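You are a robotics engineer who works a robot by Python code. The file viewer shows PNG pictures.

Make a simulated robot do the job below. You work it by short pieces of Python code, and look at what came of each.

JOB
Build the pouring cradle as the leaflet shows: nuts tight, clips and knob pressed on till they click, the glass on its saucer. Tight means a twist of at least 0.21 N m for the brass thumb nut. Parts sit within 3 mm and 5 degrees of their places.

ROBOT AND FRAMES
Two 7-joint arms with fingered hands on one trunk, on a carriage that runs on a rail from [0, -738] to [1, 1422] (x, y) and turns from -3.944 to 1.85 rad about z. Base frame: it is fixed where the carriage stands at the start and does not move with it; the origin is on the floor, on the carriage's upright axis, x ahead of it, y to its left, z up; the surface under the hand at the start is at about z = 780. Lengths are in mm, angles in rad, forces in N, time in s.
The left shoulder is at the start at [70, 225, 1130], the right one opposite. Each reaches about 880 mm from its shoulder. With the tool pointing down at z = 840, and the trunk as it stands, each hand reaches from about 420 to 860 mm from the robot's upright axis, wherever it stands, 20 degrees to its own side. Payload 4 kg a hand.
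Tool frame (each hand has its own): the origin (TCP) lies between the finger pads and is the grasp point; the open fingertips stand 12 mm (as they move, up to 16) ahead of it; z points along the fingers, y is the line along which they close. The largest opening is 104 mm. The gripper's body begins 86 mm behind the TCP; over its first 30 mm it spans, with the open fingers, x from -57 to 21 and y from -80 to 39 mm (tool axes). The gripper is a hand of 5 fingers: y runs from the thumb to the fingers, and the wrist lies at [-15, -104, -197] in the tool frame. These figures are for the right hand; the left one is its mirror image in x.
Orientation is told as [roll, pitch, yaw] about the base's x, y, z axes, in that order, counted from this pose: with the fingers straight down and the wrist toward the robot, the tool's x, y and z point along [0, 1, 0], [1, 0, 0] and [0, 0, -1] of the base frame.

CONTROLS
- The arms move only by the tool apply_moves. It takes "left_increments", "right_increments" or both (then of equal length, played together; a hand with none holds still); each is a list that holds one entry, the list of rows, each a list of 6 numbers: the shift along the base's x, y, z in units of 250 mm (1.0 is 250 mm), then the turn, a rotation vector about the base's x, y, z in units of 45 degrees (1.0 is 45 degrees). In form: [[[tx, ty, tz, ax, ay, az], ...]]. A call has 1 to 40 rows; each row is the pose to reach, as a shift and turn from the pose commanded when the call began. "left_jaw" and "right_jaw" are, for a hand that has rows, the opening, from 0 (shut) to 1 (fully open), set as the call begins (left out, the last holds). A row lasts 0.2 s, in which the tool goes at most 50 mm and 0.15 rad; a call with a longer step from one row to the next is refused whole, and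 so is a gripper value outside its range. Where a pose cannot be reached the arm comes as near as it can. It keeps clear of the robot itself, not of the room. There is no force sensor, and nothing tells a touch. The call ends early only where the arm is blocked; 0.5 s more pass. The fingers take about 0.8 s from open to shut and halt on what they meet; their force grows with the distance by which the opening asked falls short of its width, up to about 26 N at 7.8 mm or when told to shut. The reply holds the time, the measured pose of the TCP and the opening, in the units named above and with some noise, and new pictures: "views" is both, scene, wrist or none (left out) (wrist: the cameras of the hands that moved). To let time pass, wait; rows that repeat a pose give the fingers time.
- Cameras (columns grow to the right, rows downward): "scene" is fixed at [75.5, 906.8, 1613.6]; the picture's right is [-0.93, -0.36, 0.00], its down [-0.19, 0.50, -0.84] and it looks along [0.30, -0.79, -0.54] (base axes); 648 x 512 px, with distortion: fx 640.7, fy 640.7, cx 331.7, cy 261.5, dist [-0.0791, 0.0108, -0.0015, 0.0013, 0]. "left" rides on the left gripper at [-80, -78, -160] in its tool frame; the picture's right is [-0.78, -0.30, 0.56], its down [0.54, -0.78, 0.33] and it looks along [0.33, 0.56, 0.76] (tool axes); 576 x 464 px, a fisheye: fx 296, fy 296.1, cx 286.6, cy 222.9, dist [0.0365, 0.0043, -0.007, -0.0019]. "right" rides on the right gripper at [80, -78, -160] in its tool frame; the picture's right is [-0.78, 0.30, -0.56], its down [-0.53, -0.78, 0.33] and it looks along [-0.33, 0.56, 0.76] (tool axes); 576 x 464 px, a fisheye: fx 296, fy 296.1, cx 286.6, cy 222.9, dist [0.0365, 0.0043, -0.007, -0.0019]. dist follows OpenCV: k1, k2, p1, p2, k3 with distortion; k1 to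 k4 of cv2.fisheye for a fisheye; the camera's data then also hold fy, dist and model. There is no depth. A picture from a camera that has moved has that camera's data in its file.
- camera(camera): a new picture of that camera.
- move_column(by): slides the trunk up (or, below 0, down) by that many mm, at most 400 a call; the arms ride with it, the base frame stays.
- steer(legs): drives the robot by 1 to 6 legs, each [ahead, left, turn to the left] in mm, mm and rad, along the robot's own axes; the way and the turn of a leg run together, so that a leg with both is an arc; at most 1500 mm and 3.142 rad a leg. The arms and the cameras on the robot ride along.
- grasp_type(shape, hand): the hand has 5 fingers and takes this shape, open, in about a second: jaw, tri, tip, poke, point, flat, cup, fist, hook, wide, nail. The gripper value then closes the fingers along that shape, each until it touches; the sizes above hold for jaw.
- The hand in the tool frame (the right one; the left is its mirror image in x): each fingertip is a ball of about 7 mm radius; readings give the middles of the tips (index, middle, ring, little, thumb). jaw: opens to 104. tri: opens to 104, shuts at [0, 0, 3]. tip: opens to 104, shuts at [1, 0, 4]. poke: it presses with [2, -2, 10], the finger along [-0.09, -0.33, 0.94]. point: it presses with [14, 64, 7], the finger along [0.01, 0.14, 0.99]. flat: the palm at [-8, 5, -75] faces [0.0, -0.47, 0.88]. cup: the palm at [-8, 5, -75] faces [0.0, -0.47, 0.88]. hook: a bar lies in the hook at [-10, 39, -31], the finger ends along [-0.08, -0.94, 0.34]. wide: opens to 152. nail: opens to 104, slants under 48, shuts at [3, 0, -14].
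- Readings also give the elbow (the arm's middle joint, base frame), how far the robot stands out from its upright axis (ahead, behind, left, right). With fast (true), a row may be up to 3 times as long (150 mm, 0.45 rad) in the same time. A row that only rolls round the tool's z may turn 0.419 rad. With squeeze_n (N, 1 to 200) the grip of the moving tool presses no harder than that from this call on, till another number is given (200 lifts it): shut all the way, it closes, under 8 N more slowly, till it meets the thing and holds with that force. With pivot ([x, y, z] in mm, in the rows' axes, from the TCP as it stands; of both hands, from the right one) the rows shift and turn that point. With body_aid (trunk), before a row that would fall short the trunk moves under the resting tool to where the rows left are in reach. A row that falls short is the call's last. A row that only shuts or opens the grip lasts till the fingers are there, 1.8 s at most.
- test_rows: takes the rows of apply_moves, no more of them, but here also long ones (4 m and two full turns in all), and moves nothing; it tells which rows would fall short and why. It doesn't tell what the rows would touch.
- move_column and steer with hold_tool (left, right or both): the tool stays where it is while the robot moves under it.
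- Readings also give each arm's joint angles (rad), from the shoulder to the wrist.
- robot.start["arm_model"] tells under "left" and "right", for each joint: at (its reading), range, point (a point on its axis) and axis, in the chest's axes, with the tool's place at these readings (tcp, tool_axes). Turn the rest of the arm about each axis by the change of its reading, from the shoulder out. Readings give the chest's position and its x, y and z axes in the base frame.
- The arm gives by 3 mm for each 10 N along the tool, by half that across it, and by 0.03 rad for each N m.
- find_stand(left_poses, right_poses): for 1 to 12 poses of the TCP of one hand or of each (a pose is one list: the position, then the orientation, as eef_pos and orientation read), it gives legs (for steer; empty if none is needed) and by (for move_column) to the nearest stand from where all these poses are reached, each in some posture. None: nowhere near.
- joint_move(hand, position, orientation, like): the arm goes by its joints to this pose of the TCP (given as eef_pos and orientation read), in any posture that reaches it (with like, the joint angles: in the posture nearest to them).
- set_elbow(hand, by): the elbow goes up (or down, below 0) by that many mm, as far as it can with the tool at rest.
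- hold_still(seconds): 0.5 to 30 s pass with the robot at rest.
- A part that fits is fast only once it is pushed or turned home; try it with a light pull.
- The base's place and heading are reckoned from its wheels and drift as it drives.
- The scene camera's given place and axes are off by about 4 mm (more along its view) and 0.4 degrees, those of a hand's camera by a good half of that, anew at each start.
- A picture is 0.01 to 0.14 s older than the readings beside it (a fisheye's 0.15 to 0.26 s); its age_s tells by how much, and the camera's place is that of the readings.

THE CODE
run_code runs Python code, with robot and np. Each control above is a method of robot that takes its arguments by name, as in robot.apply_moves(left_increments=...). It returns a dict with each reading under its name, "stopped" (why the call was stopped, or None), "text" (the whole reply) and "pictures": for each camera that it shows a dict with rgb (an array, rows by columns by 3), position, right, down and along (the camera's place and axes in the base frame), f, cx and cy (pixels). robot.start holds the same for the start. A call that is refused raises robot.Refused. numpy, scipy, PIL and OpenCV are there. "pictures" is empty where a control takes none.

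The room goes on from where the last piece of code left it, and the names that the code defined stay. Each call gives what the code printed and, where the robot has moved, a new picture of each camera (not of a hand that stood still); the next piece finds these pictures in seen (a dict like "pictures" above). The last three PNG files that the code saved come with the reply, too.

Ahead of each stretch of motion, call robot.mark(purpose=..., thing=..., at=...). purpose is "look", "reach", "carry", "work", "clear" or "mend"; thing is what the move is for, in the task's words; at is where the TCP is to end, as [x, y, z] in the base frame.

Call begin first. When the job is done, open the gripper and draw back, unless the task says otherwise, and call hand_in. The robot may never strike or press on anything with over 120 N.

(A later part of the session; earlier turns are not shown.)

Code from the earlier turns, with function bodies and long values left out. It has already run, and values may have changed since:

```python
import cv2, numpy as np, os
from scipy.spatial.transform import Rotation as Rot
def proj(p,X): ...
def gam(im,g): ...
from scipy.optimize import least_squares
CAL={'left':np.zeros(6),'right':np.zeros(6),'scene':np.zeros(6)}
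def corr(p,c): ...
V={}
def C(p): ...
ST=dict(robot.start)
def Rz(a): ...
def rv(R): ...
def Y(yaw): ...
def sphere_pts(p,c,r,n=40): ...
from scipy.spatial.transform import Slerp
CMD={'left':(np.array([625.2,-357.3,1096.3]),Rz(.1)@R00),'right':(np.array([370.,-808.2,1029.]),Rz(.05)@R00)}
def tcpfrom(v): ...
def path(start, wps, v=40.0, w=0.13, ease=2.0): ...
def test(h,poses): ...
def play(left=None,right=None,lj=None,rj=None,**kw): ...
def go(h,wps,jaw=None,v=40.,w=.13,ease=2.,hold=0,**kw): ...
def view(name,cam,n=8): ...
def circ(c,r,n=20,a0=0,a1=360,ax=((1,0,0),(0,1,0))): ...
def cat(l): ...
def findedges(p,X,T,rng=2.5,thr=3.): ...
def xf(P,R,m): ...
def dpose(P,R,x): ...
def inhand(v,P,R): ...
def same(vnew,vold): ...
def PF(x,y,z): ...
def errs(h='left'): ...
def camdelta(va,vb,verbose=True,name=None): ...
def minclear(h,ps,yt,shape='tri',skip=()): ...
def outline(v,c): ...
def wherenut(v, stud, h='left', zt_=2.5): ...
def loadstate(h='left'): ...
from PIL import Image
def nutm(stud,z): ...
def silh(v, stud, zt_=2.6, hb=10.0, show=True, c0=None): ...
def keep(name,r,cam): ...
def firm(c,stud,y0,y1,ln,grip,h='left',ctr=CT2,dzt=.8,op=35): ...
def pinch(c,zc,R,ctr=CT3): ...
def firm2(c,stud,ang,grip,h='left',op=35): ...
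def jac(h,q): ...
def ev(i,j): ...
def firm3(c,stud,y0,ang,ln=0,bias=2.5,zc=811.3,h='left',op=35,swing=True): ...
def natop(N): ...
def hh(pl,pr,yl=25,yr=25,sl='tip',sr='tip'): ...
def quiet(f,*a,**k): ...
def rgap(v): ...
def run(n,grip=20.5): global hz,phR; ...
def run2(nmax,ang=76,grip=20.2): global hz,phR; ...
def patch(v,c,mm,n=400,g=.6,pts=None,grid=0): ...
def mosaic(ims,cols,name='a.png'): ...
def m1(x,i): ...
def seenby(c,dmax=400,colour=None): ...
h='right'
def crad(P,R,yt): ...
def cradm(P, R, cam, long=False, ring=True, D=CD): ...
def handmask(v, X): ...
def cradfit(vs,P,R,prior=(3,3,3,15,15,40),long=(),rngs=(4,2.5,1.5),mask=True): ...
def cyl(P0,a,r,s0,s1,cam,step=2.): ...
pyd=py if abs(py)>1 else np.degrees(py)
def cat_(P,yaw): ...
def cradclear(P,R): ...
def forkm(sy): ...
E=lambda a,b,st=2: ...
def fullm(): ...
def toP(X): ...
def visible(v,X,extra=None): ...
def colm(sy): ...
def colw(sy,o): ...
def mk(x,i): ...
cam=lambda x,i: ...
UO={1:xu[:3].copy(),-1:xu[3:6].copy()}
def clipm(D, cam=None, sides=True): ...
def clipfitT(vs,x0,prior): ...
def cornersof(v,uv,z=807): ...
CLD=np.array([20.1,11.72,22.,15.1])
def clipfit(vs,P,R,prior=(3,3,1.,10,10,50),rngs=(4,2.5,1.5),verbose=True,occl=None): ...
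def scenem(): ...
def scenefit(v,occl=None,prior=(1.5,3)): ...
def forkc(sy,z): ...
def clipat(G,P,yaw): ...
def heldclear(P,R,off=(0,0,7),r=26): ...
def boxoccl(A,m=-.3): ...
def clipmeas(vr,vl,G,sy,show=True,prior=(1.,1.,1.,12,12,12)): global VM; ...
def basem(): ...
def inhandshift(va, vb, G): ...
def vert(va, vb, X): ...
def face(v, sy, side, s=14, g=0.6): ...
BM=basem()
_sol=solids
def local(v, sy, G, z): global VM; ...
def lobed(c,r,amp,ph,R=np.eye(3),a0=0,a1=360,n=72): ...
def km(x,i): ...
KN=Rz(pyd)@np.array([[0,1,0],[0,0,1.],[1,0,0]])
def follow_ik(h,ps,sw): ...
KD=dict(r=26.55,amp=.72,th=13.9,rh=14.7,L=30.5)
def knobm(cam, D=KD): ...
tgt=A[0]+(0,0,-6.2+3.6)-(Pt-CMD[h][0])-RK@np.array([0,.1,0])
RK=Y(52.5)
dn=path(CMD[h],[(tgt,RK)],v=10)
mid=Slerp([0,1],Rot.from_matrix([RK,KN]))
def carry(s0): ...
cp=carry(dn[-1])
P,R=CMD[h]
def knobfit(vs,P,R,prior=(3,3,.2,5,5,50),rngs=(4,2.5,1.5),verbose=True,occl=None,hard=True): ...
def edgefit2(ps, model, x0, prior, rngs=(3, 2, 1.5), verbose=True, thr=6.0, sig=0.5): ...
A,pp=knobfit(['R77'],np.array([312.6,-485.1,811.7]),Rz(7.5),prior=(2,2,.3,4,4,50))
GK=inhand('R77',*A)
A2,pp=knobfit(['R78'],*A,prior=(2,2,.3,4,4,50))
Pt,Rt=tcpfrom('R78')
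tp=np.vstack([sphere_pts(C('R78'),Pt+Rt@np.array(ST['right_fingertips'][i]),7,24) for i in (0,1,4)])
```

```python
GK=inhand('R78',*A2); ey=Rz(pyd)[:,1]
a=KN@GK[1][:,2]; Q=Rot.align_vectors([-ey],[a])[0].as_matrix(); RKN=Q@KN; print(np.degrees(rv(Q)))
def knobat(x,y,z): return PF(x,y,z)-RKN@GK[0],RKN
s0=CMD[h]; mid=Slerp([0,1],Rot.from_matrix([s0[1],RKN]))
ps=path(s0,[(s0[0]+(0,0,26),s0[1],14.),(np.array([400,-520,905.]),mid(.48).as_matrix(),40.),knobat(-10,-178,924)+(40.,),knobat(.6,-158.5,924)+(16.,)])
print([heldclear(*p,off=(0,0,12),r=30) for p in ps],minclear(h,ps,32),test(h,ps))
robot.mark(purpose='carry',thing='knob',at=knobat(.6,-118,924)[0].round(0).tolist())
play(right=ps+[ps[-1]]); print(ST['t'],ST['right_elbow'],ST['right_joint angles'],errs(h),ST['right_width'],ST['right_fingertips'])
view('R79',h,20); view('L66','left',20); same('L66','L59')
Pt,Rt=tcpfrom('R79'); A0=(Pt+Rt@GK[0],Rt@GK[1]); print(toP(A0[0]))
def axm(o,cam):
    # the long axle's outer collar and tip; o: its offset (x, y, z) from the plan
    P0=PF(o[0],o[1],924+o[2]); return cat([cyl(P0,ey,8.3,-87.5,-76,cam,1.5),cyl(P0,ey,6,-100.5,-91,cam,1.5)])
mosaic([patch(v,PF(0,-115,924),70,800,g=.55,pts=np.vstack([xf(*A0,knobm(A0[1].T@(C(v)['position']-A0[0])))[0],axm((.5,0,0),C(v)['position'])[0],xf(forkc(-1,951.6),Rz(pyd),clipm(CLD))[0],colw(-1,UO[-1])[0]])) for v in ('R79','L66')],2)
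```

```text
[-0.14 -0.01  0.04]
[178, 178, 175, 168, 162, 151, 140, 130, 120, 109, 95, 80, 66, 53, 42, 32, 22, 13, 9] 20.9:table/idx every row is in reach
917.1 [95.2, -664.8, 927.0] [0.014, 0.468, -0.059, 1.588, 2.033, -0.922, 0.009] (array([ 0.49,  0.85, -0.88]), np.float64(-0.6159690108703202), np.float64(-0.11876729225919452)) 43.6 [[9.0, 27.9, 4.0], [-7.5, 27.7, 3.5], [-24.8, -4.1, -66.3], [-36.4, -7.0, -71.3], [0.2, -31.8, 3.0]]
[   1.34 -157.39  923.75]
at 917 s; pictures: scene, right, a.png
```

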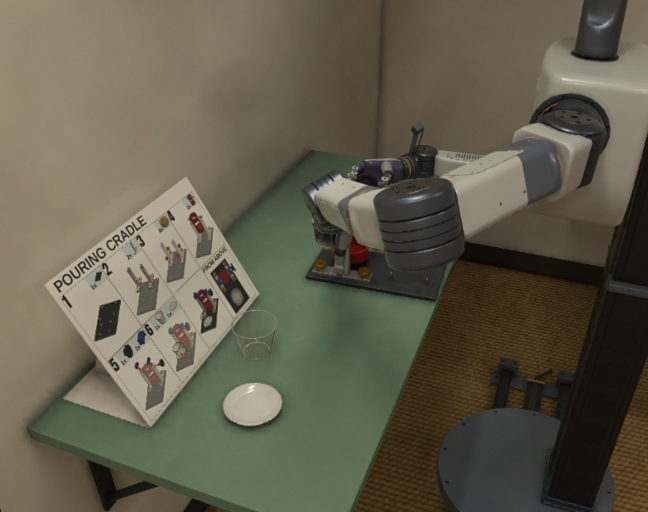

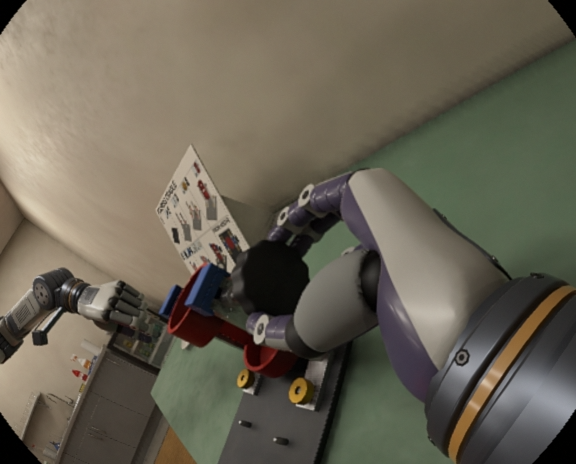

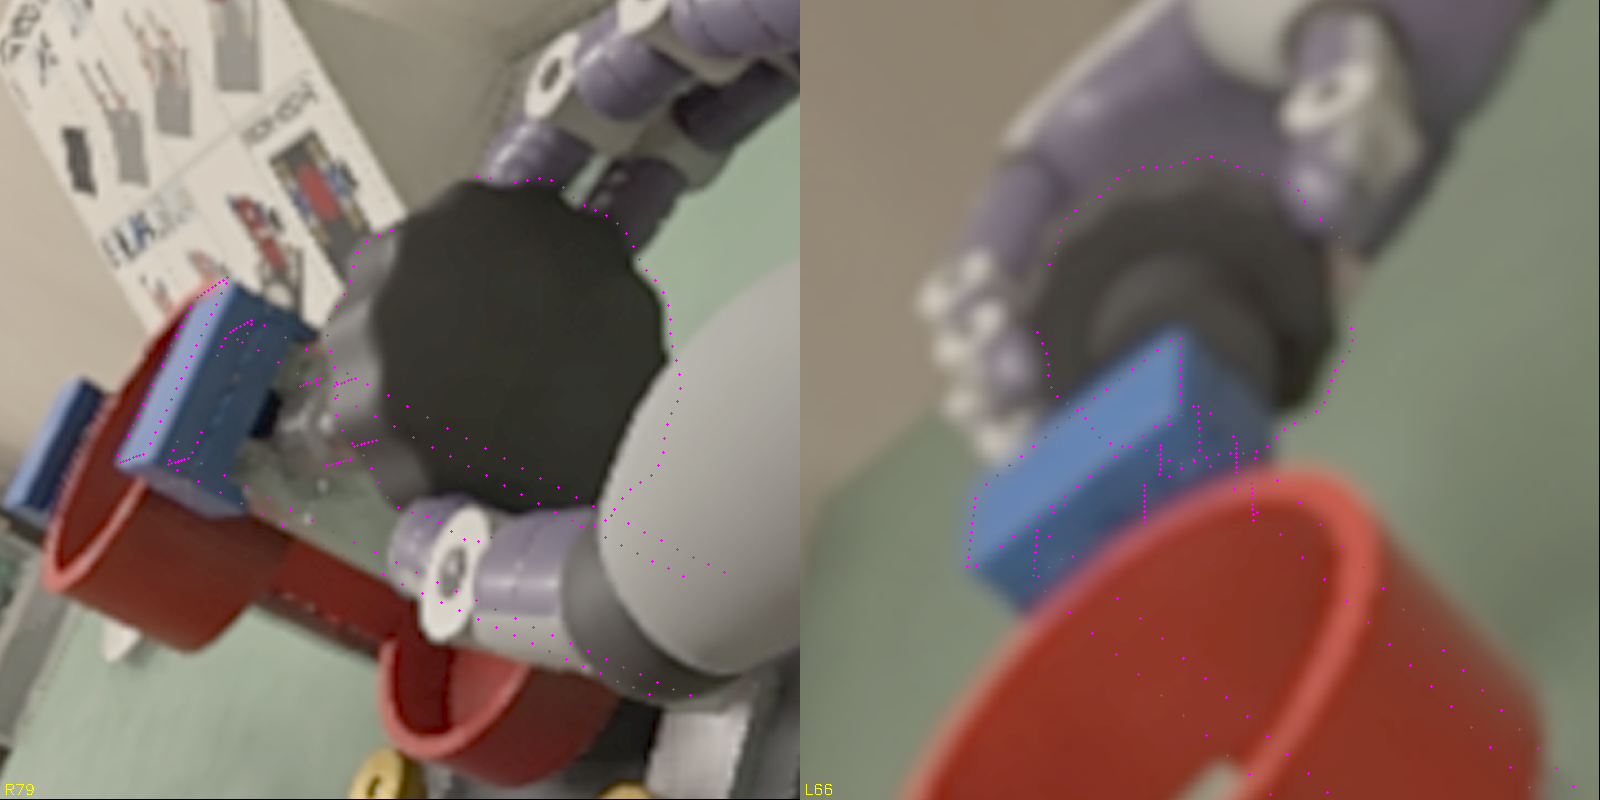

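```python
def solids(Xp):
    ins=_sol(Xp)
    for sy in (1,-1):
        o=UO[sy]; ins|=(np.abs(Xp[...,0]-o[0])<19.7)&(np.abs(Xp[...,1]-62*sy-o[1])<11.3)&(Xp[...,2]<951.2)&(Xp[...,2]>np.where(np.abs(Xp[...,0]-o[0])>16,930.3,937.2))
    return ins
def scenem2(v,clips=(1,-1)):
    cam=C(v)['position']; l=[BM]
    for sy in (1,-1):
        X,T=colw(sy,UO[sy]); k=X[:,2]<927; l+=[(X[k],T[k])]
        if sy in clips: Pc=forkc(sy,951.8); l+=[xf(Pc,Rz(pyd),clipm(CLD,Rz(-pyd)@(cam-Pc)))]
    return cat(l)
def scenefit2(v,occl=None,prior=(1.5,2.5),clips=(1,-1),rngs=(3,2,1.5)):
    m=scenem2(v,clips); k=visible(v,m[0],occl); X,T=m[0][k],m[1][k]; p=V[v]; d=np.array(p.get('dv',np.zeros(6)),float)
    for rg in rngs:
        u,n,ok,g=findedges(corr(p,CAL[p['cam']]+d),X,T,rg,4)
        def f(d):
            r=(((proj(corr(p,CAL[p['cam']]+d),X)-u)*n).sum(1)/.7)[ok]; return np.r_[np.sign(r)*np.sqrt(np.log1p(r*r)),d/np.repeat(prior,3)]
        s=least_squares(f,d); d=s.x
    p['dv']=d; print(v,'dv',d,'n',ok.sum(),'med %.2f'%(np.median(np.abs(s.fun[:ok.sum()]))*.7)); return X
VM=2; av=['R75','R76','R77']
for v in av: V[v]['dv']=np.zeros(6); scenefit2(v)
V['R60']['dv']=np.zeros(6); scenefit2('R60',clips=()); V['R65']['dv']=np.zeros(6); scenefit2('R65',clips=(1,)); V['R63']['dv']=np.zeros(6)
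def axm2(o,cam):
    P0=PF(o[0],o[1],924+o[2]); az=Rz(-pyd)@(cam-P0); a0=np.degrees(np.arctan2(az[2],az[0])); ax2=(Rz(pyd)[:,0],(0,0,1))
    return cat([cyl(P0,ey,o[3],-87,-76,cam,1.5),cyl(P0,ey,o[4],-100,-92,cam,1.5),circ(P0-ey*(103+o[5]),o[4]-1.2,8,a0=a0+120,a1=a0+240,ax=ax2),circ(P0-ey*89,o[3],8,a0=a0-60,a1=a0+60,ax=ax2)])
for vs in (av,['R60'],av+['R60','R65']):
    o=edgefit2([C(v) for v in vs],lambda x,i:axm2(x,C(vs[i])['position']),[.5,0,0,8.5,6,0],[1,2,1,.5,.3,1],rngs=(2.5,1.5,1.2),thr=4)
ao=o
mosaic([patch(v,PF(0,-85,930),32,400,g=.65,pts=np.vstack([axm2(ao,C(v)['position'])[0],scenem2(v)[0]])) for v in av+['R60','R65']],3)
```

```text
R75 dv [-0.33 -0.35 -0.61 -0.26 -0.51  1.44] n 321 med 0.22
R76 dv [ 0.15 -0.11 -1.01 -0.92  0.99  0.38] n 298 med 0.31
R77 dv [-1.21  0.88  0.07 -1.62 -0.12  0.39] n 297 med 0.29
R60 dv [ 0.09 -1.05 -0.14  0.48  0.57  0.43] n 150 med 0.20
R65 dv [-0.48  1.16 -0.75  0.99  1.6   1.24] n 245 med 0.23
fit [ 0.04 -0.15 -1.17  7.96  5.41 -0.43] sd [0.87 0.31 0.17 0.09 0.1  0.2 ] n 128 med 0.23
fit [-0.05  1.22 -1.11  8.74  5.77  0.8 ] sd [0.92 0.4  0.34 0.1  0.15 0.24] n 36 med 0.09
fit [-0.1   0.13 -1.25  8.03  5.49 -0.13] sd [0.27 0.16 0.08 0.08 0.08 0.16] n 198 med 0.28
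at 917 s; pictures: a.png
```

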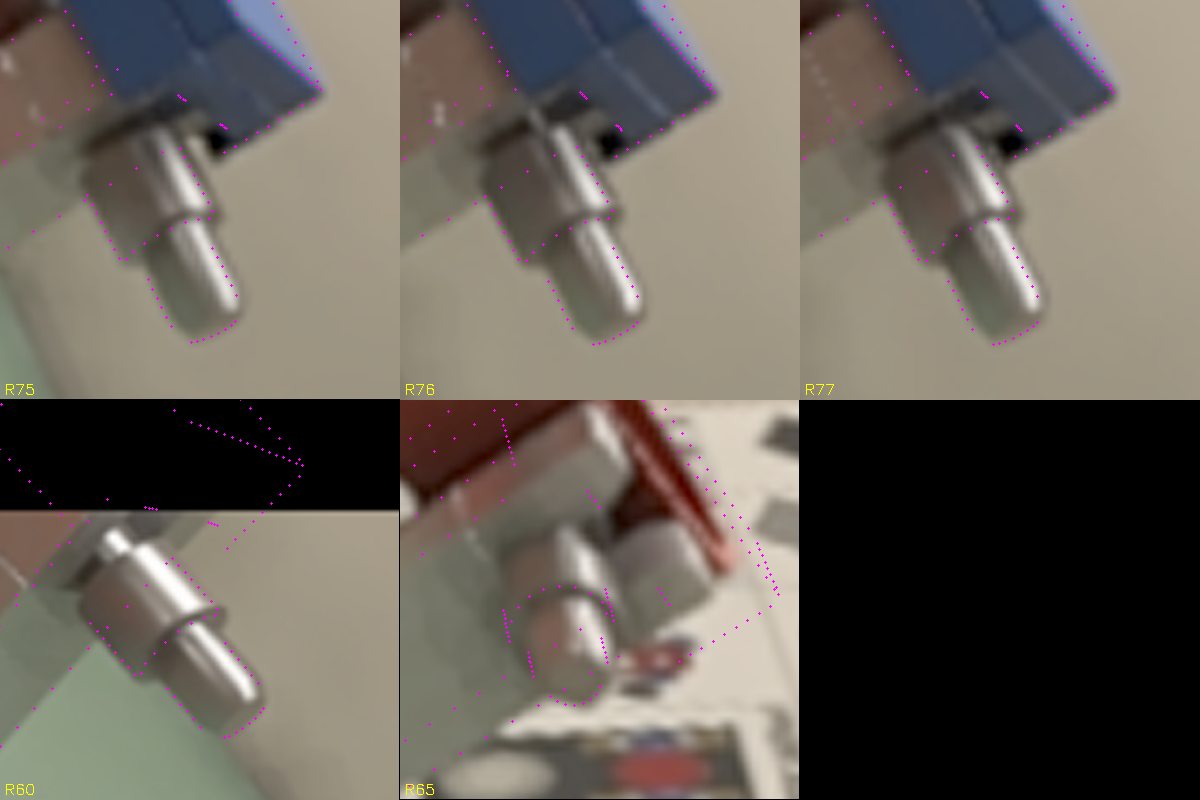

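```python
AX=np.array([.15,923.4])
def knoboccl(A,m=0.):
    def f(S): q=(S-A[0])@A[1]; r=np.hypot(q[...,0],q[...,1]); return ((r<25.6+m)&(q[...,2]<m-.5)&(q[...,2]>-13.4-m))|((r<14.2+m)&(q[...,2]<0)&(q[...,2]>-30-m))
    return f
def knobm(cam,D=KD):
    az=np.degrees(np.arctan2(cam[1],cam[0]))
    near=lambda z,a0,a1,n:lobed((0,0,z),D['r'],D['amp'],0,a0=az+a0,a1=az+a1,n=n)
    if cam[2]>0: l=[near(0,85,275,40),near(-D['th'],-75,75,30),near(0,-75,75,30)]
    else: l=[near(0,-75,75,30),near(-D['th'],85,275,40),circ((0,0,-D['L']),D['rh'],36)]
    return cat(l)
def knobmeas(vr,vl,show=True,prior=(1.5,1.5,1.5,15,15,15)):
    global VM
    Pt,Rt=tcpfrom(vr); A=(Pt+Rt@GK[0],Rt@GK[1]); VM=2; pr=scenefit2(vr,knoboccl(A,3)); pl_=scenefit2(vl,knoboccl(A,3)); VM=-1
    Pt,Rt=tcpfrom(vr); A0=(Pt+Rt@GK[0],Rt@GK[1]); print('tcp-cmd',Rz(-pyd)@(Pt-CMD['right'][0]))
    rep=lambda s,A:print(s,'face',toP(A[0]).round(2),'hub',toP(A[0]-A[1][:,2]*30.5).round(2))
    rep('by the hand',A0)
    A1,_=knobfit([vr],*A0,prior=(1,.7,1,15,15,15),rngs=(2.5,1.5,1.2)); rep('own picture',A1)
    A,pp=knobfit([vr,vl],*A1,prior=prior,rngs=(3.5,2,1.2),occl=knoboccl(A1,-.5)); rep('both',A)
    if show: mosaic([patch(v,(A[0]+PF(0,-70,924))/2,62,800,g=.5,pts=np.vstack([a,b])) for v,a,b in ((vr,pp[0],pr),(vl,pp[1],pl_))],2)
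    return A
V['R79']['dv']=np.zeros(6); V['L66']['dv']=V['L59']['dv'].copy(); A=knobmeas('R79','L66')
```

```text
R79 dv [-2.7  -1.65  0.79 -1.16  4.02 -7.98] n 239 med 0.31
L66 dv [-0.94 -1.02  0.9  -1.83  2.35  0.2 ] n 320 med 0.26
tcp-cmd [1.77 2.15 1.51]
by the hand face [   2.37 -156.35  925.52] hub [   2.34 -125.85  925.39]
fit [ -0.48  -0.18   0.62  20.83 -10.04   8.32] sd [0.2  0.45 0.17 8.3  8.37 8.65] n 64 med 0.30
own picture face [   1.89 -156.5   926.14] hub [   1.6  -126.01  926.62]
fit [  0.7    1.58  -0.42 -23.08  -4.22   6.81] sd [0.12 0.21 0.1  6.39 7.97 6.15] n 119 med 0.31
both face [   2.68 -154.96  925.73] hub [   2.18 -124.46  925.49]
at 917 s; pictures: a.png
```

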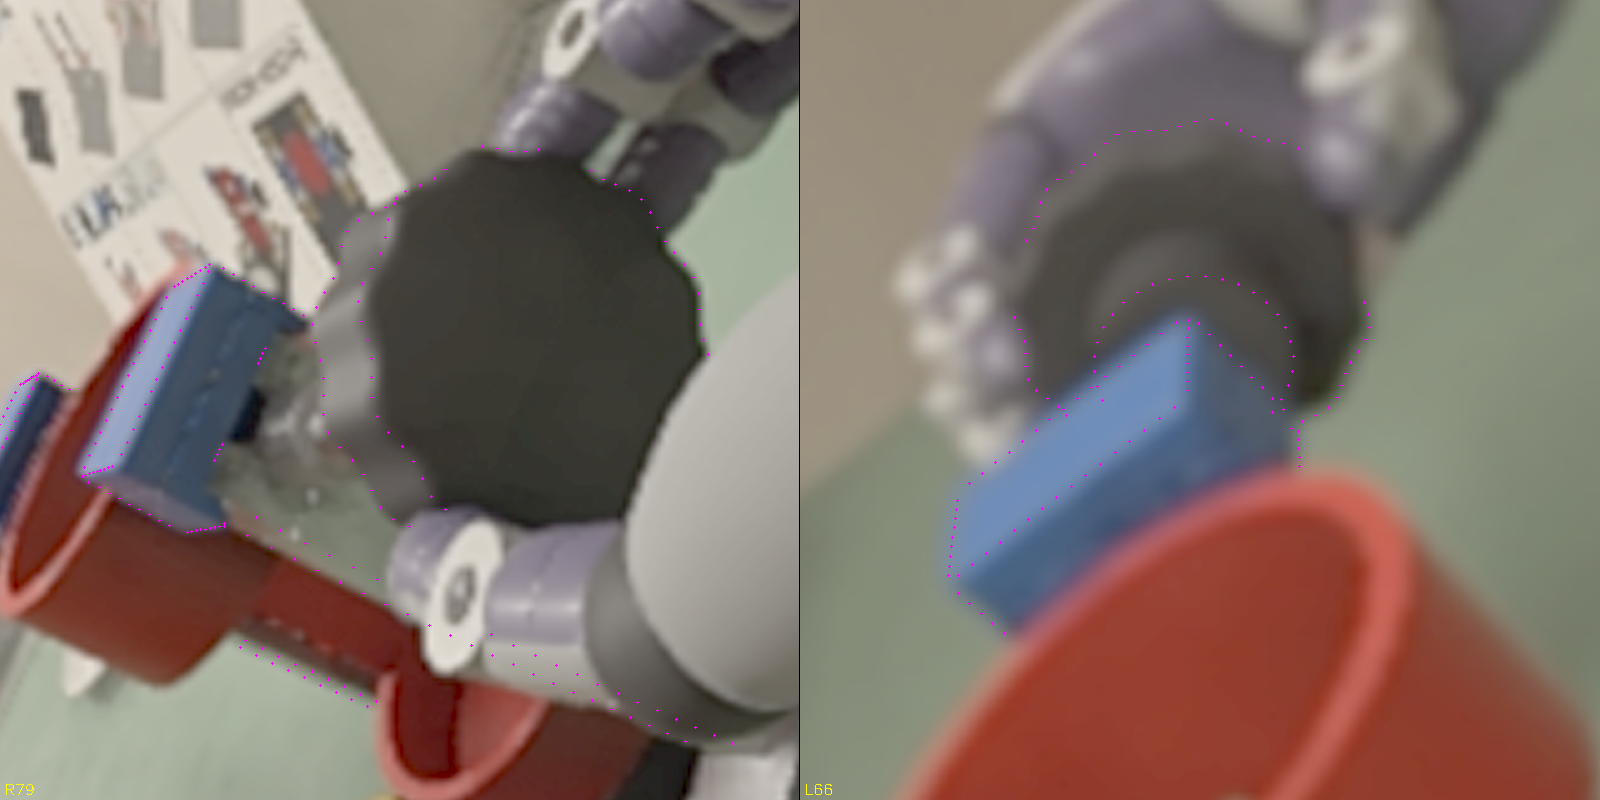

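```python
P,R=CMD[h]; d=Rz(pyd)@np.array([-2.,19.,-2.1]); ps=path(CMD[h],[(P+d,R)],v=8,ease=1.5); play(right=ps+[ps[-1]]); print(errs(h))
view('R80',h,20); view('L67','left',20); same('L67','L66'); V['R80']['dv']=V['R79']['dv'].copy(); A=knobmeas('R80','L67')
```

```text
(array([ 0.  ,  0.75, -0.72]), np.float64(1.385392142374226), np.float64(0.5338993050330262))
R80 dv [-1.24 -2.6   0.15 -1.41  1.32 -1.28] n 223 med 0.26
L67 dv [-0.83 -0.88  0.87 -1.81  2.09 -0.56] n 321 med 0.27
tcp-cmd [1.7  0.97 1.57]
by the hand face [   0.31 -138.53  923.47] hub [   0.26 -108.03  923.48]
fit [-0.45 -0.16  0.61 21.04 -2.98  7.92] sd [0.19 0.45 0.18 8.18 8.53 8.  ] n 64 med 0.28
own picture face [  -0.15 -138.66  924.08] hub [  -0.43 -108.17  924.73]
fit [  0.43   1.14  -0.42  11.15  -3.41 -18.18] sd [0.12 0.23 0.1  6.48 8.33 6.56] n 109 med 0.34
both face [   0.35 -137.55  923.66] hub [   0.61 -107.07  924.65]
at 918 s; pictures: scene, right, a.png
```

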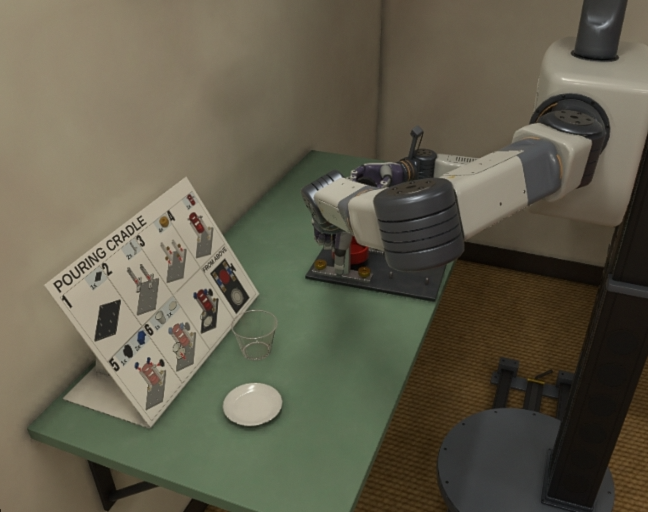

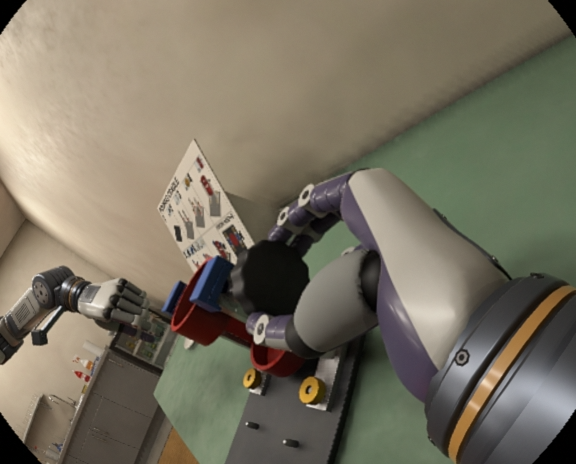

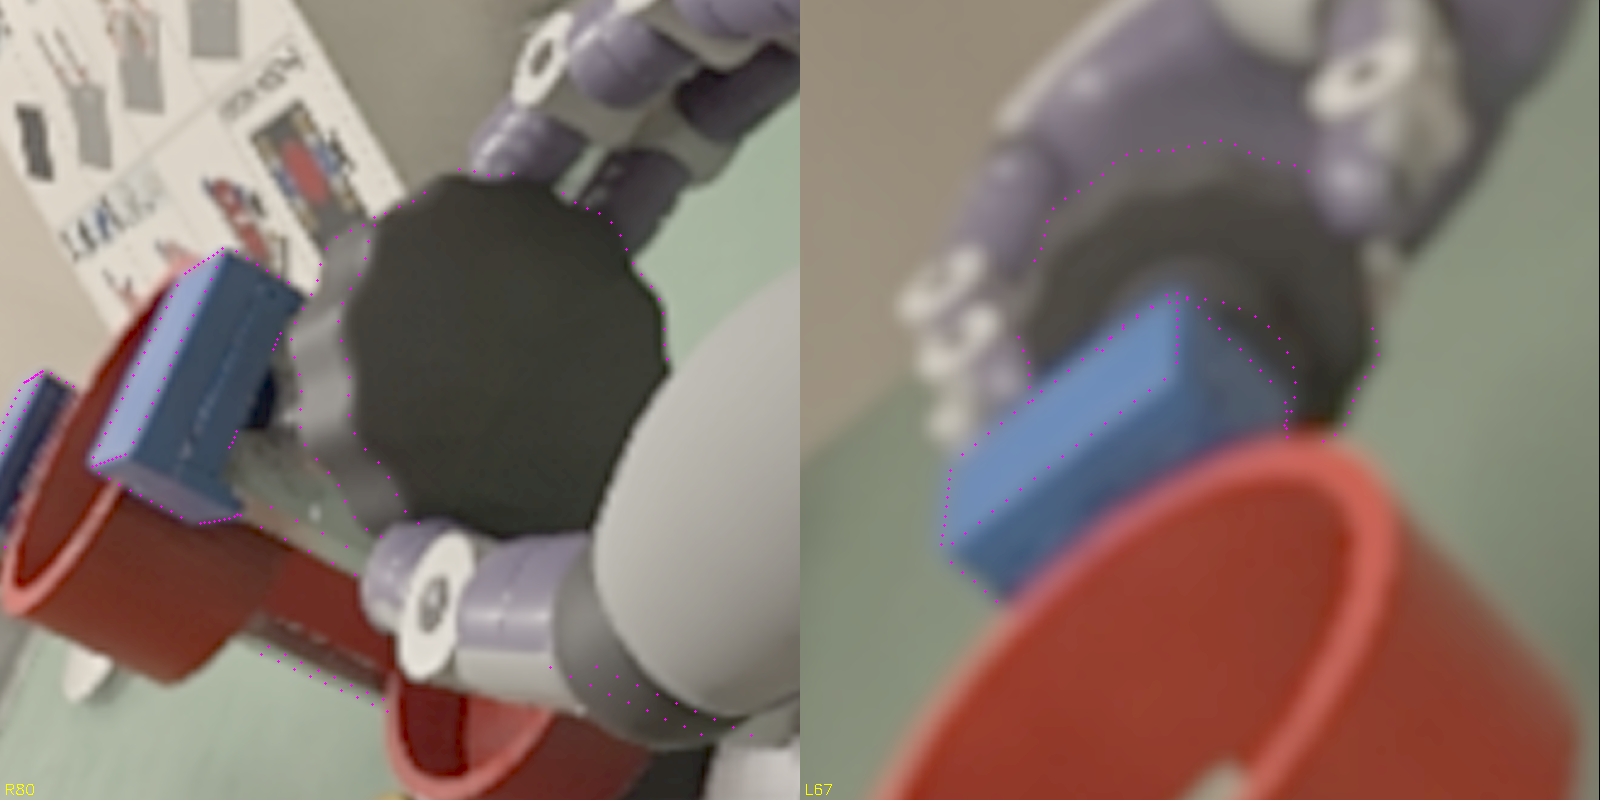

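```python
print([k for k in V][-12:])
view('R81','right'); V['R81']['dv']=V['R80']['dv']
view('L68','left'); same('L68','L67')
A=knobmeas('R81','L68')
print(errs('right'), toP(CMD['right'][0]), ST['right_fingertips'], ST['right_width'])
Image.fromarray(np.hstack([V['R81']['rgb'],V['L68']['rgb']])).save('both.png')
```

```text
['R73', 'L64', 'L65', 'R74', 'R75', 'R76', 'R77', 'R78', 'R79', 'L66', 'R80', 'L67']
R81 dv [-1.26 -2.59  0.13 -1.43  1.34 -1.21] n 223 med 0.25
L68 dv [-0.85 -0.86  0.87 -1.75  2.14 -0.52] n 321 med 0.27
tcp-cmd [1.68 0.97 1.58]
by the hand face [   0.29 -138.53  923.48] hub [   0.25 -108.03  923.5 ]
fit [-0.49 -0.14  0.59 21.68 -2.81  5.1 ] sd [0.19 0.45 0.18 8.15 8.59 8.24] n 63 med 0.31
own picture face [  -0.21 -138.65  924.07] hub [  -0.41 -108.16  924.74]
fit [  0.46   1.13  -0.38  10.4   -2.51 -18.13] sd [0.12 0.23 0.1  6.6  8.36 6.67] n 109 med 0.35
both face [   0.32 -137.55  923.69] hub [   0.67 -107.07  924.67]
(array([ 0.  ,  0.75, -0.72]), np.float64(1.385392142374226), np.float64(0.5338993050330262)) [  -0.1  -135.79  922.63] [[9.0, 27.9, 4.0], [-7.5, 27.7, 3.5], [-24.8, -4.1, -66.3], [-36.4, -7.0, -71.3], [0.2, -31.8, 3.0]] 43.6
at 918 s; pictures: a.png, both.png
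```

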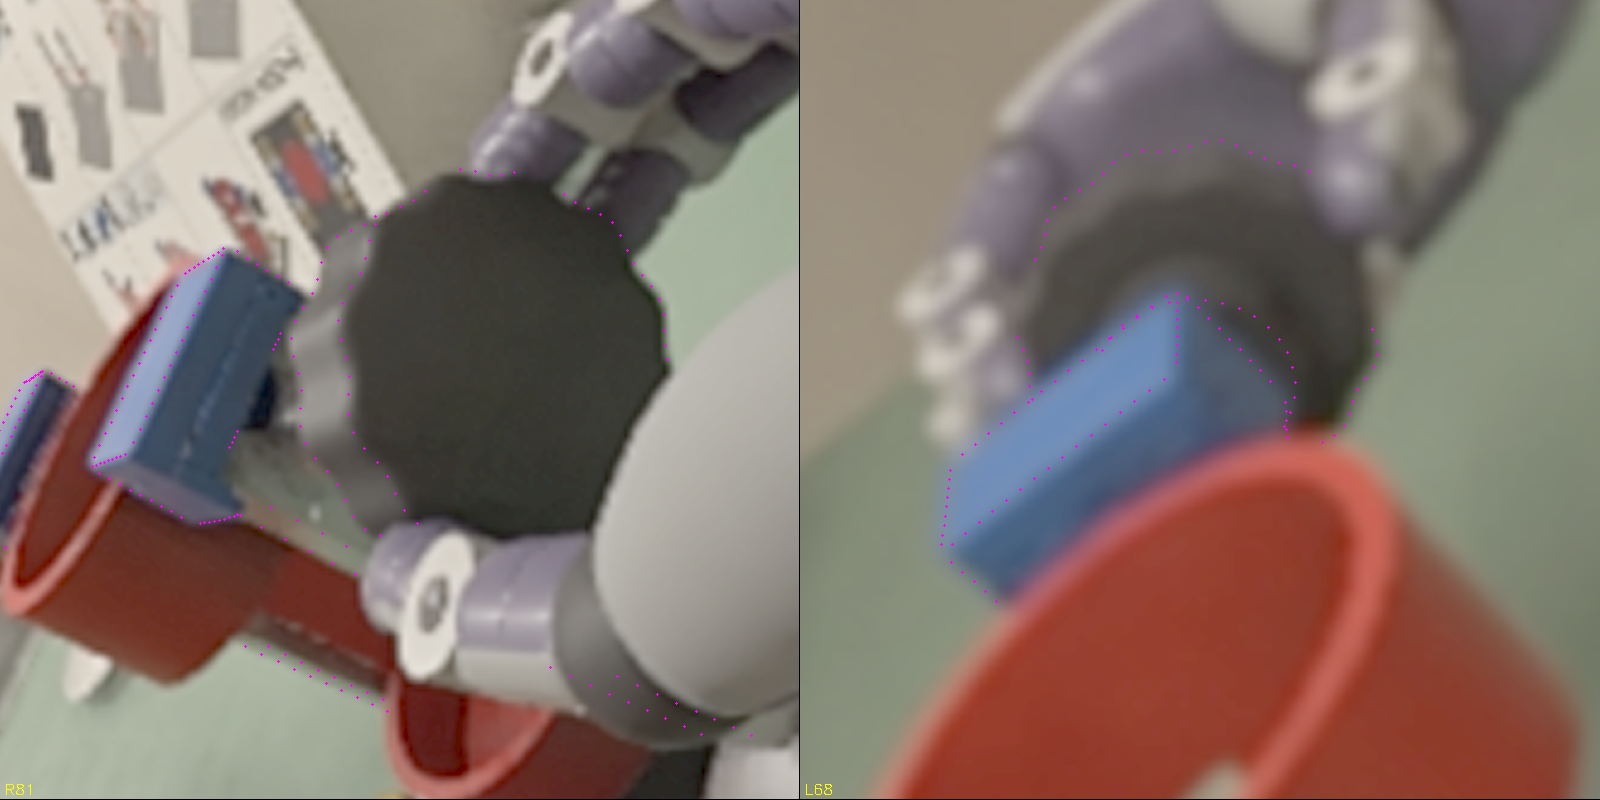

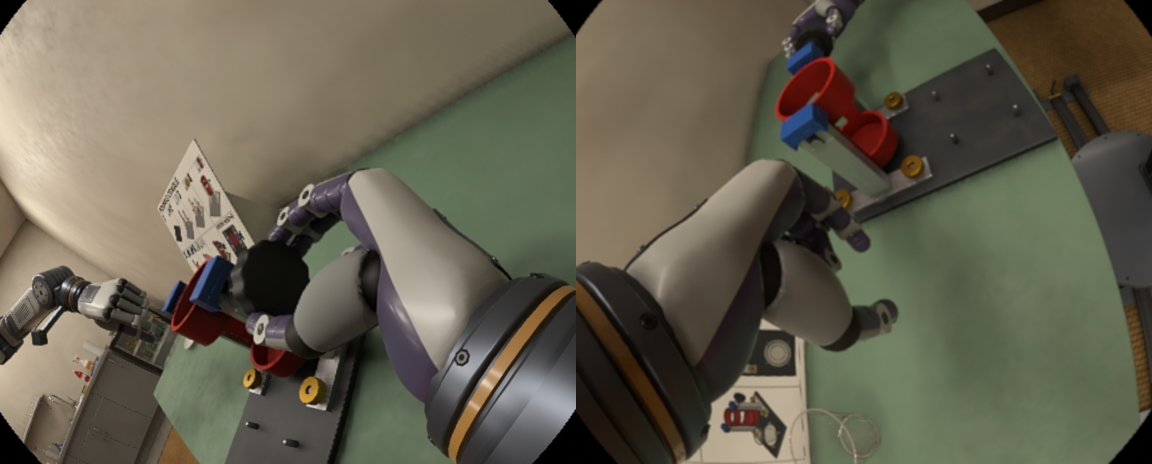

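```python
h='right'
P0,Rk=CMD[h]; K0=P0+Rz(pyd)@np.array([-.2,0,-.6])
robot.mark(purpose='work',thing='knob',at=list(K0+ey*26))
go(h,[(K0+ey*2,Rk),(K0+ey*10.5,Rk)],v=2.5,ease=1.5,hold=1)
view('R82','right'); V['R82']['dv']=V['R81']['dv']
view('L69','left'); same('L69','L68')
A=knobmeas('R82','L69')
print(errs('right'), toP(CMD['right'][0]), ST['right_fingertips'], ST['right_width'])
camdelta('R81','R82')
```

```text
R82 dv [-2.27 -1.62  0.58 -0.73  0.45 -2.12] n 223 med 0.26
L69 dv [-0.9  -0.87  1.02 -1.63  2.06 -0.7 ] n 322 med 0.26
tcp-cmd [1.45 1.71 2.17]
by the hand face [  -0.15 -127.29  923.47] hub [ -0.15 -96.79 923.49]
fit [-0.51 -0.33  0.64 25.86  1.56  1.54] sd [0.2  0.45 0.17 8.08 8.72 8.39] n 62 med 0.27
own picture face [  -0.68 -127.58  924.11] hub [ -0.73 -97.09 924.91]
fit [  0.64   1.84  -0.73  13.06  -3.87 -32.26] sd [0.12 0.19 0.1  7.07 8.37 6.72] n 105 med 0.32
both face [   0.07 -125.78  923.38] hub [  1.   -95.31 924.58]
(array([ 0.14,  0.47, -0.71]), np.float64(0.382939442123731), np.float64(-1.915118439595052)) [  -0.3  -125.29  922.03] [[9.0, 27.9, 4.0], [-7.5, 27.7, 3.5], [-24.8, -4.1, -66.3], [-36.4, -7.0, -71.3], [0.2, -31.8, 3.0]] 43.6
hand moved [-1.02 11.83 -0.43] turned mrad [ 0.02 -1.31  1.49] sd [0.18 0.38 0.16] n 120 med 0.47
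at 920 s; pictures: scene, right, a.png
```

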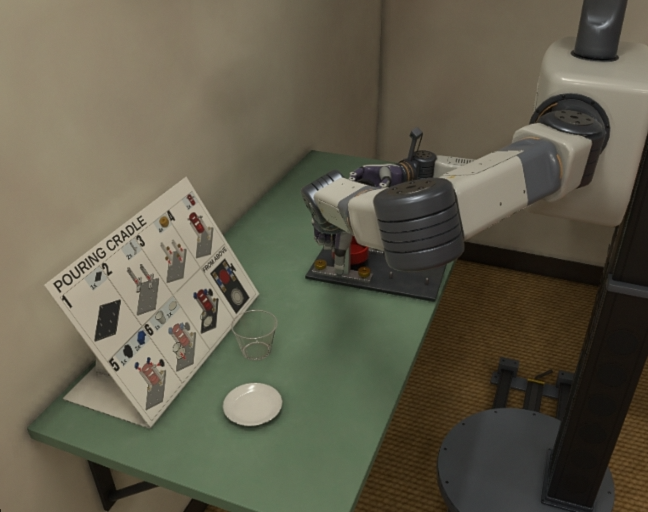

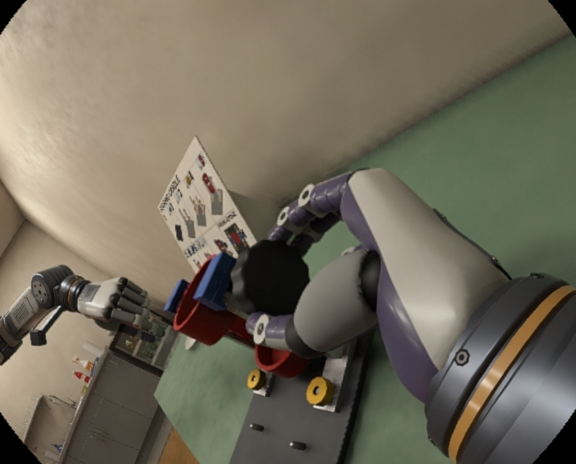

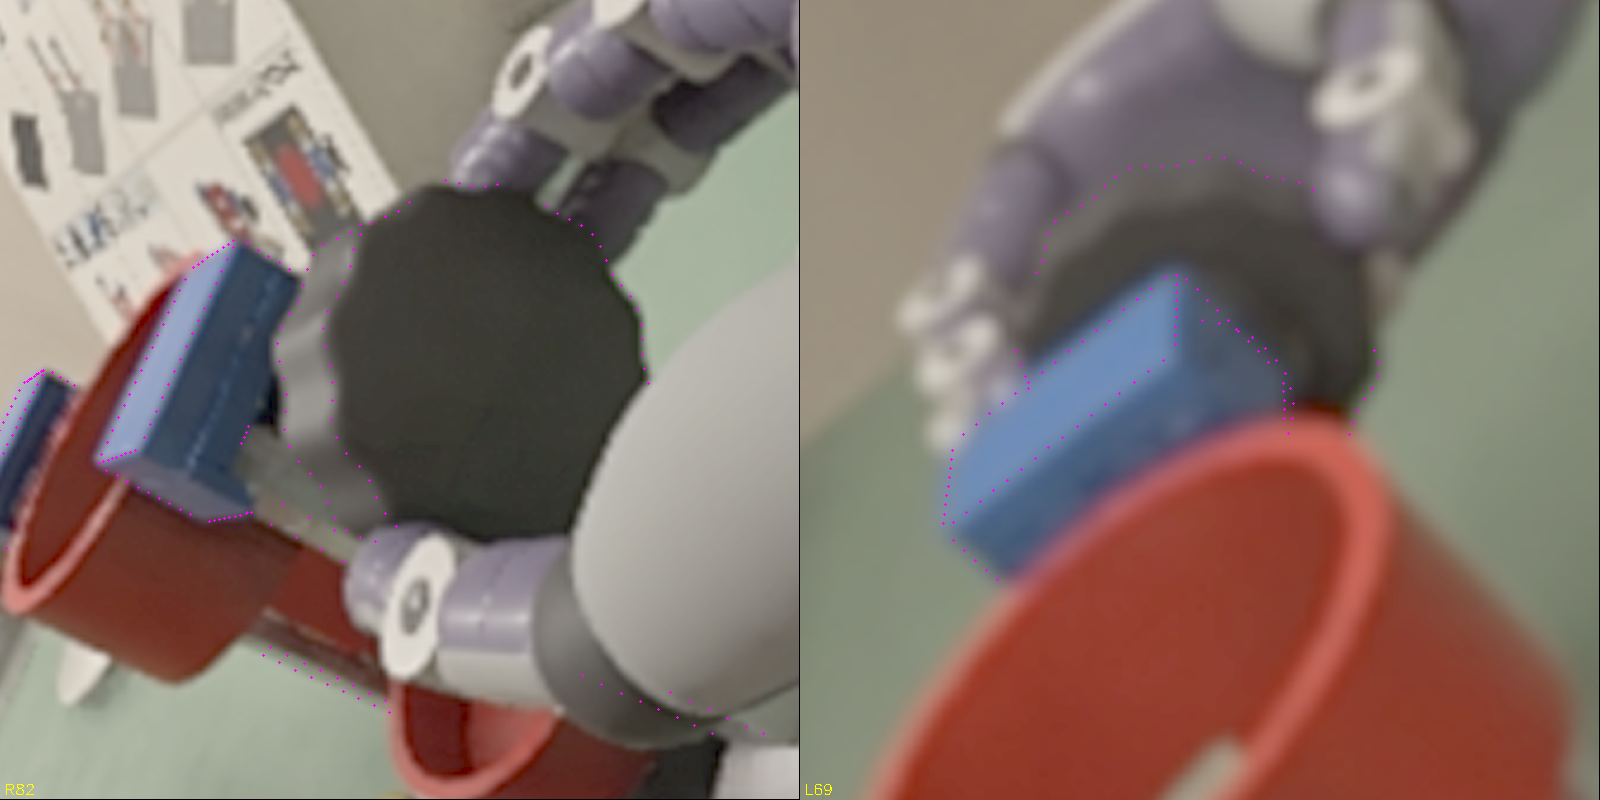

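```python
go(h,[(K0+ey*24.5,Rk)],v=2.5,ease=1.5,hold=2)
view('R83','right'); V['R83']['dv']=V['R82']['dv']
view('L70','left'); same('L70','L69')
A=knobmeas('R83','L70')
print(errs('right'), toP(CMD['right'][0]), ST['right_fingertips'], ST['right_width'])
camdelta('R82','R83')
```

```text
R83 dv [-2.58 -1.56  1.33 -1.02  0.01 -1.62] n 219 med 0.25
L70 dv [-1.01 -1.99  1.21 -2.26  2.13  0.12] n 311 med 0.28
tcp-cmd [ 1.66 -1.61  1.97]
by the hand face [   0.05 -116.61  923.27] hub [  0.09 -86.11 923.32]
fit [-0.01 -0.32  0.19 26.23  1.89  8.35] sd [0.2  0.46 0.18 8.12 8.73 8.32] n 64 med 0.31
own picture face [   0.03 -116.93  923.46] hub [ -0.19 -86.44 924.31]
fit [ 0.49  1.16 -0.33 13.73  1.6  -8.91] sd [0.13 0.25 0.11 8.04 8.44 7.05] n 93 med 0.32
both face [   0.58 -115.8   923.13] hub [  0.64 -85.32 924.41]
(array([ 0.62, -3.56, -1.08]), np.float64(-1.6230535792848997), np.float64(-3.225253312818275)) [  -0.3  -111.29  922.03] [[9.0, 27.9, 4.0], [-9.4, 27.8, 3.4], [-24.8, -4.1, -66.3], [-36.4, -7.0, -71.3], [-0.2, -31.7, 3.4]] 43.8
hand moved [ 0.16 11.55 -0.94] turned mrad [0.88 3.18 1.17] sd [0.16 0.43 0.15] n 120 med 0.45
at 922 s; pictures: scene, right, a.png
```

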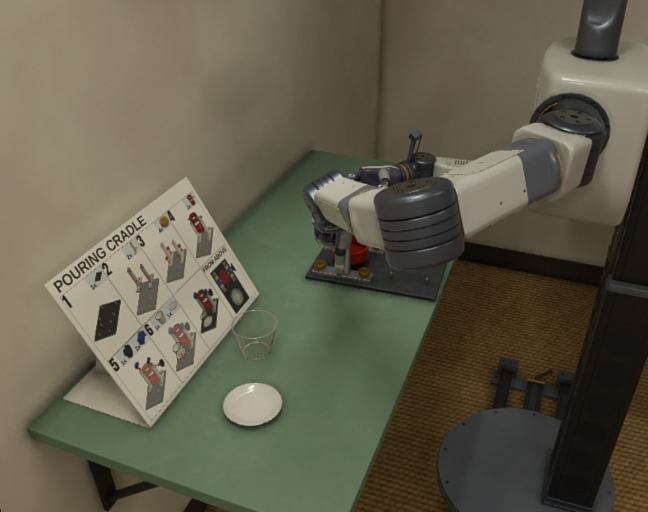

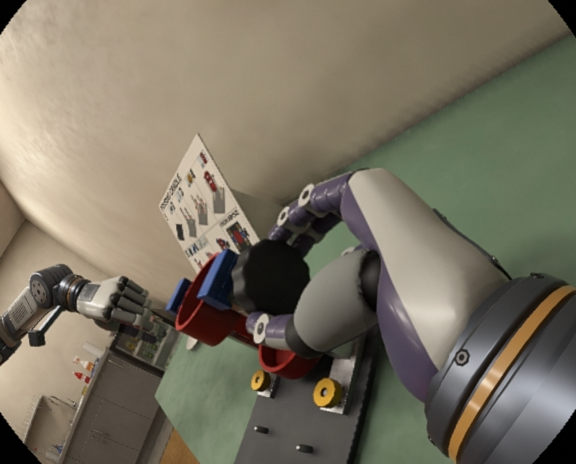

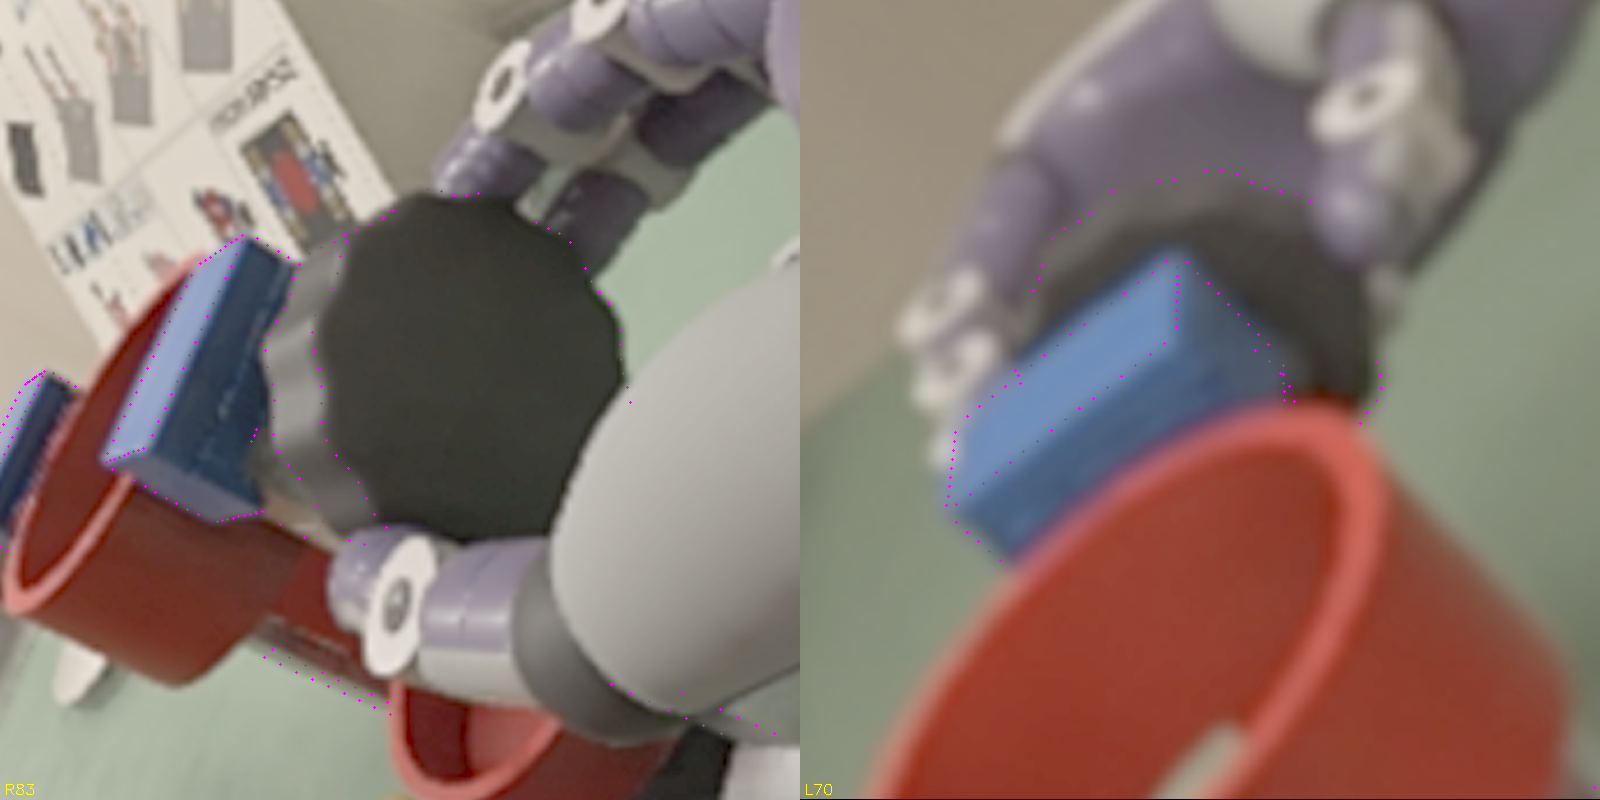

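```python
def flowpts(va,vb,Xs,win=15):
    ga=cv2.cvtColor(gam(V[va]['rgb'],.7),cv2.COLOR_RGB2GRAY); gb=cv2.cvtColor(gam(V[vb]['rgb'],.7),cv2.COLOR_RGB2GRAY)
    out={}
    for k,X in Xs.items():
        u=proj(C(va),X).astype(np.float32).reshape(1,1,2); q,ok,_=cv2.calcOpticalFlowPyrLK(ga,gb,u,None,winSize=(win,win),maxLevel=1)
        d=(q-u).ravel(); s=proj(C(va),X+ey)-proj(C(va),X); print(k,u.ravel().round(0),d.round(2),'along ey mm %.2f'%(d@s/(s@s)))
XS={'nutNL':PF(-52,62,816),'nutNR':PF(-52,-62,816),'pegFL':np.array([385,-261.8,808]),'pegNL':np.array([303.7,-266.3,808]),'corner':PF(-219,89,792),'clipL':PF(0,62,951),'clipR':PF(0,-62,951),'ring':PF(-43,0,944),'ring2':PF(43,0,944),'cup':PF(-30,0,830)}
flowpts('L69','L70',XS)
mosaic([patch(v,PF(0,-20,900),130,800,g=.5) for v in ('L69','L70')],2)
```

```text
nutNL [335. 165.] [0.01 0.6 ] along ey mm 0.85
nutNR [316.  99.] [-0.36  0.64] along ey mm 1.14
pegFL [376. 135.] [0.11 0.63] along ey mm 0.95
pegNL [439. 106.] [0.29 0.76] along ey mm 1.17
corner [481. 135.] [0.23 0.56] along ey mm 0.75
clipL [220. 121.] [-0.13  1.09] along ey mm 1.53
clipR [223.  55.] [-1.18  1.32] along ey mm 3.54
ring [257.  64.] [-0.13  1.22] along ey mm 2.41
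ring2 [199. 108.] [-0.16  1.65] along ey mm 3.00
cup [305. 130.] [0.45 0.38] along ey mm 0.86
at 922 s; pictures: a.png
```

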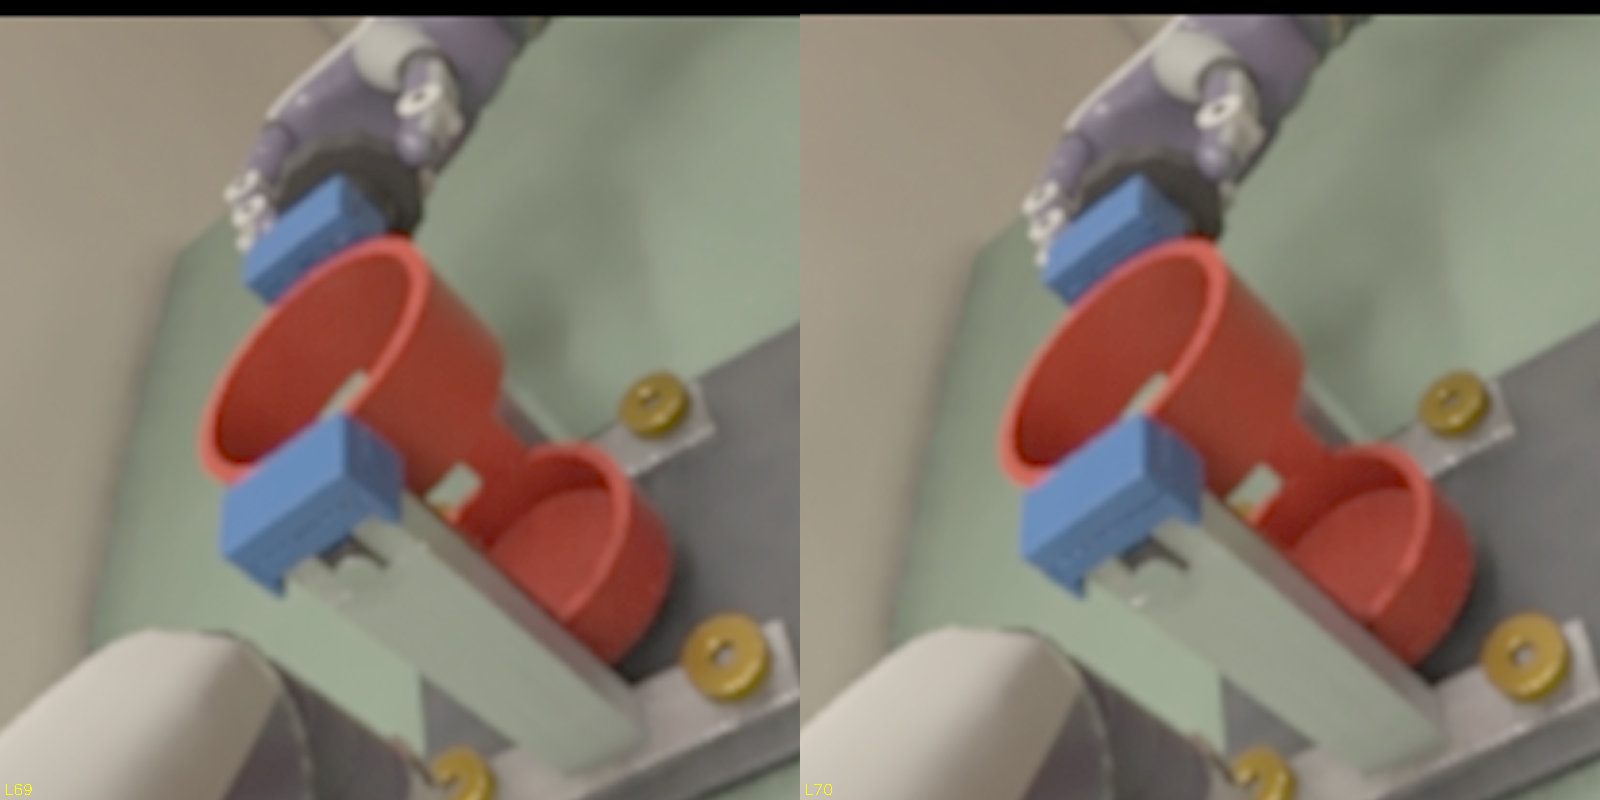

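```python
def flowall(va,vb,name='f.png',k=20):
    ga=cv2.cvtColor(gam(V[va]['rgb'],.7),cv2.COLOR_RGB2GRAY); gb=cv2.cvtColor(gam(V[vb]['rgb'],.7),cv2.COLOR_RGB2GRAY)
    q=cv2.goodFeaturesToTrack(ga,250,.015,7,blockSize=5); q2,ok,_=cv2.calcOpticalFlowPyrLK(ga,gb,q,None,winSize=(13,13),maxLevel=1)
    im=cv2.resize(gam(V[va]['rgb'],.7),None,fx=2,fy=2)
    for u,d in zip(q[:,0],(q2-q)[:,0]):
        cv2.circle(im,tuple((2*u).astype(int)),2,(255,255,0),-1); cv2.line(im,tuple((2*u).astype(int)),tuple((2*u+k*np.clip(d,-3,3)).astype(int)),(0,255,255))
    Image.fromarray(im).save(name)
flowall('L69','L70',k=30)
for v in ('L69','L70'): print(V[v]['st']['left_joint angles'], V[v]['raw']['position'])
print([k for k in V if V[k]['cam']=='scene'][-6:])
```

```text
[1.635, 1.164, -1.99, 2.04, 1.81, -0.667, -0.63] [ 341.9  -32.4 1088.7]
[1.635, 1.164, -1.99, 2.04, 1.81, -0.667, -0.63] [ 340.5  -32.8 1087.7]
['S4', 'S5', 'S6', 'S7', 'S8', 'S9']
at 922 s; pictures: f.png
```

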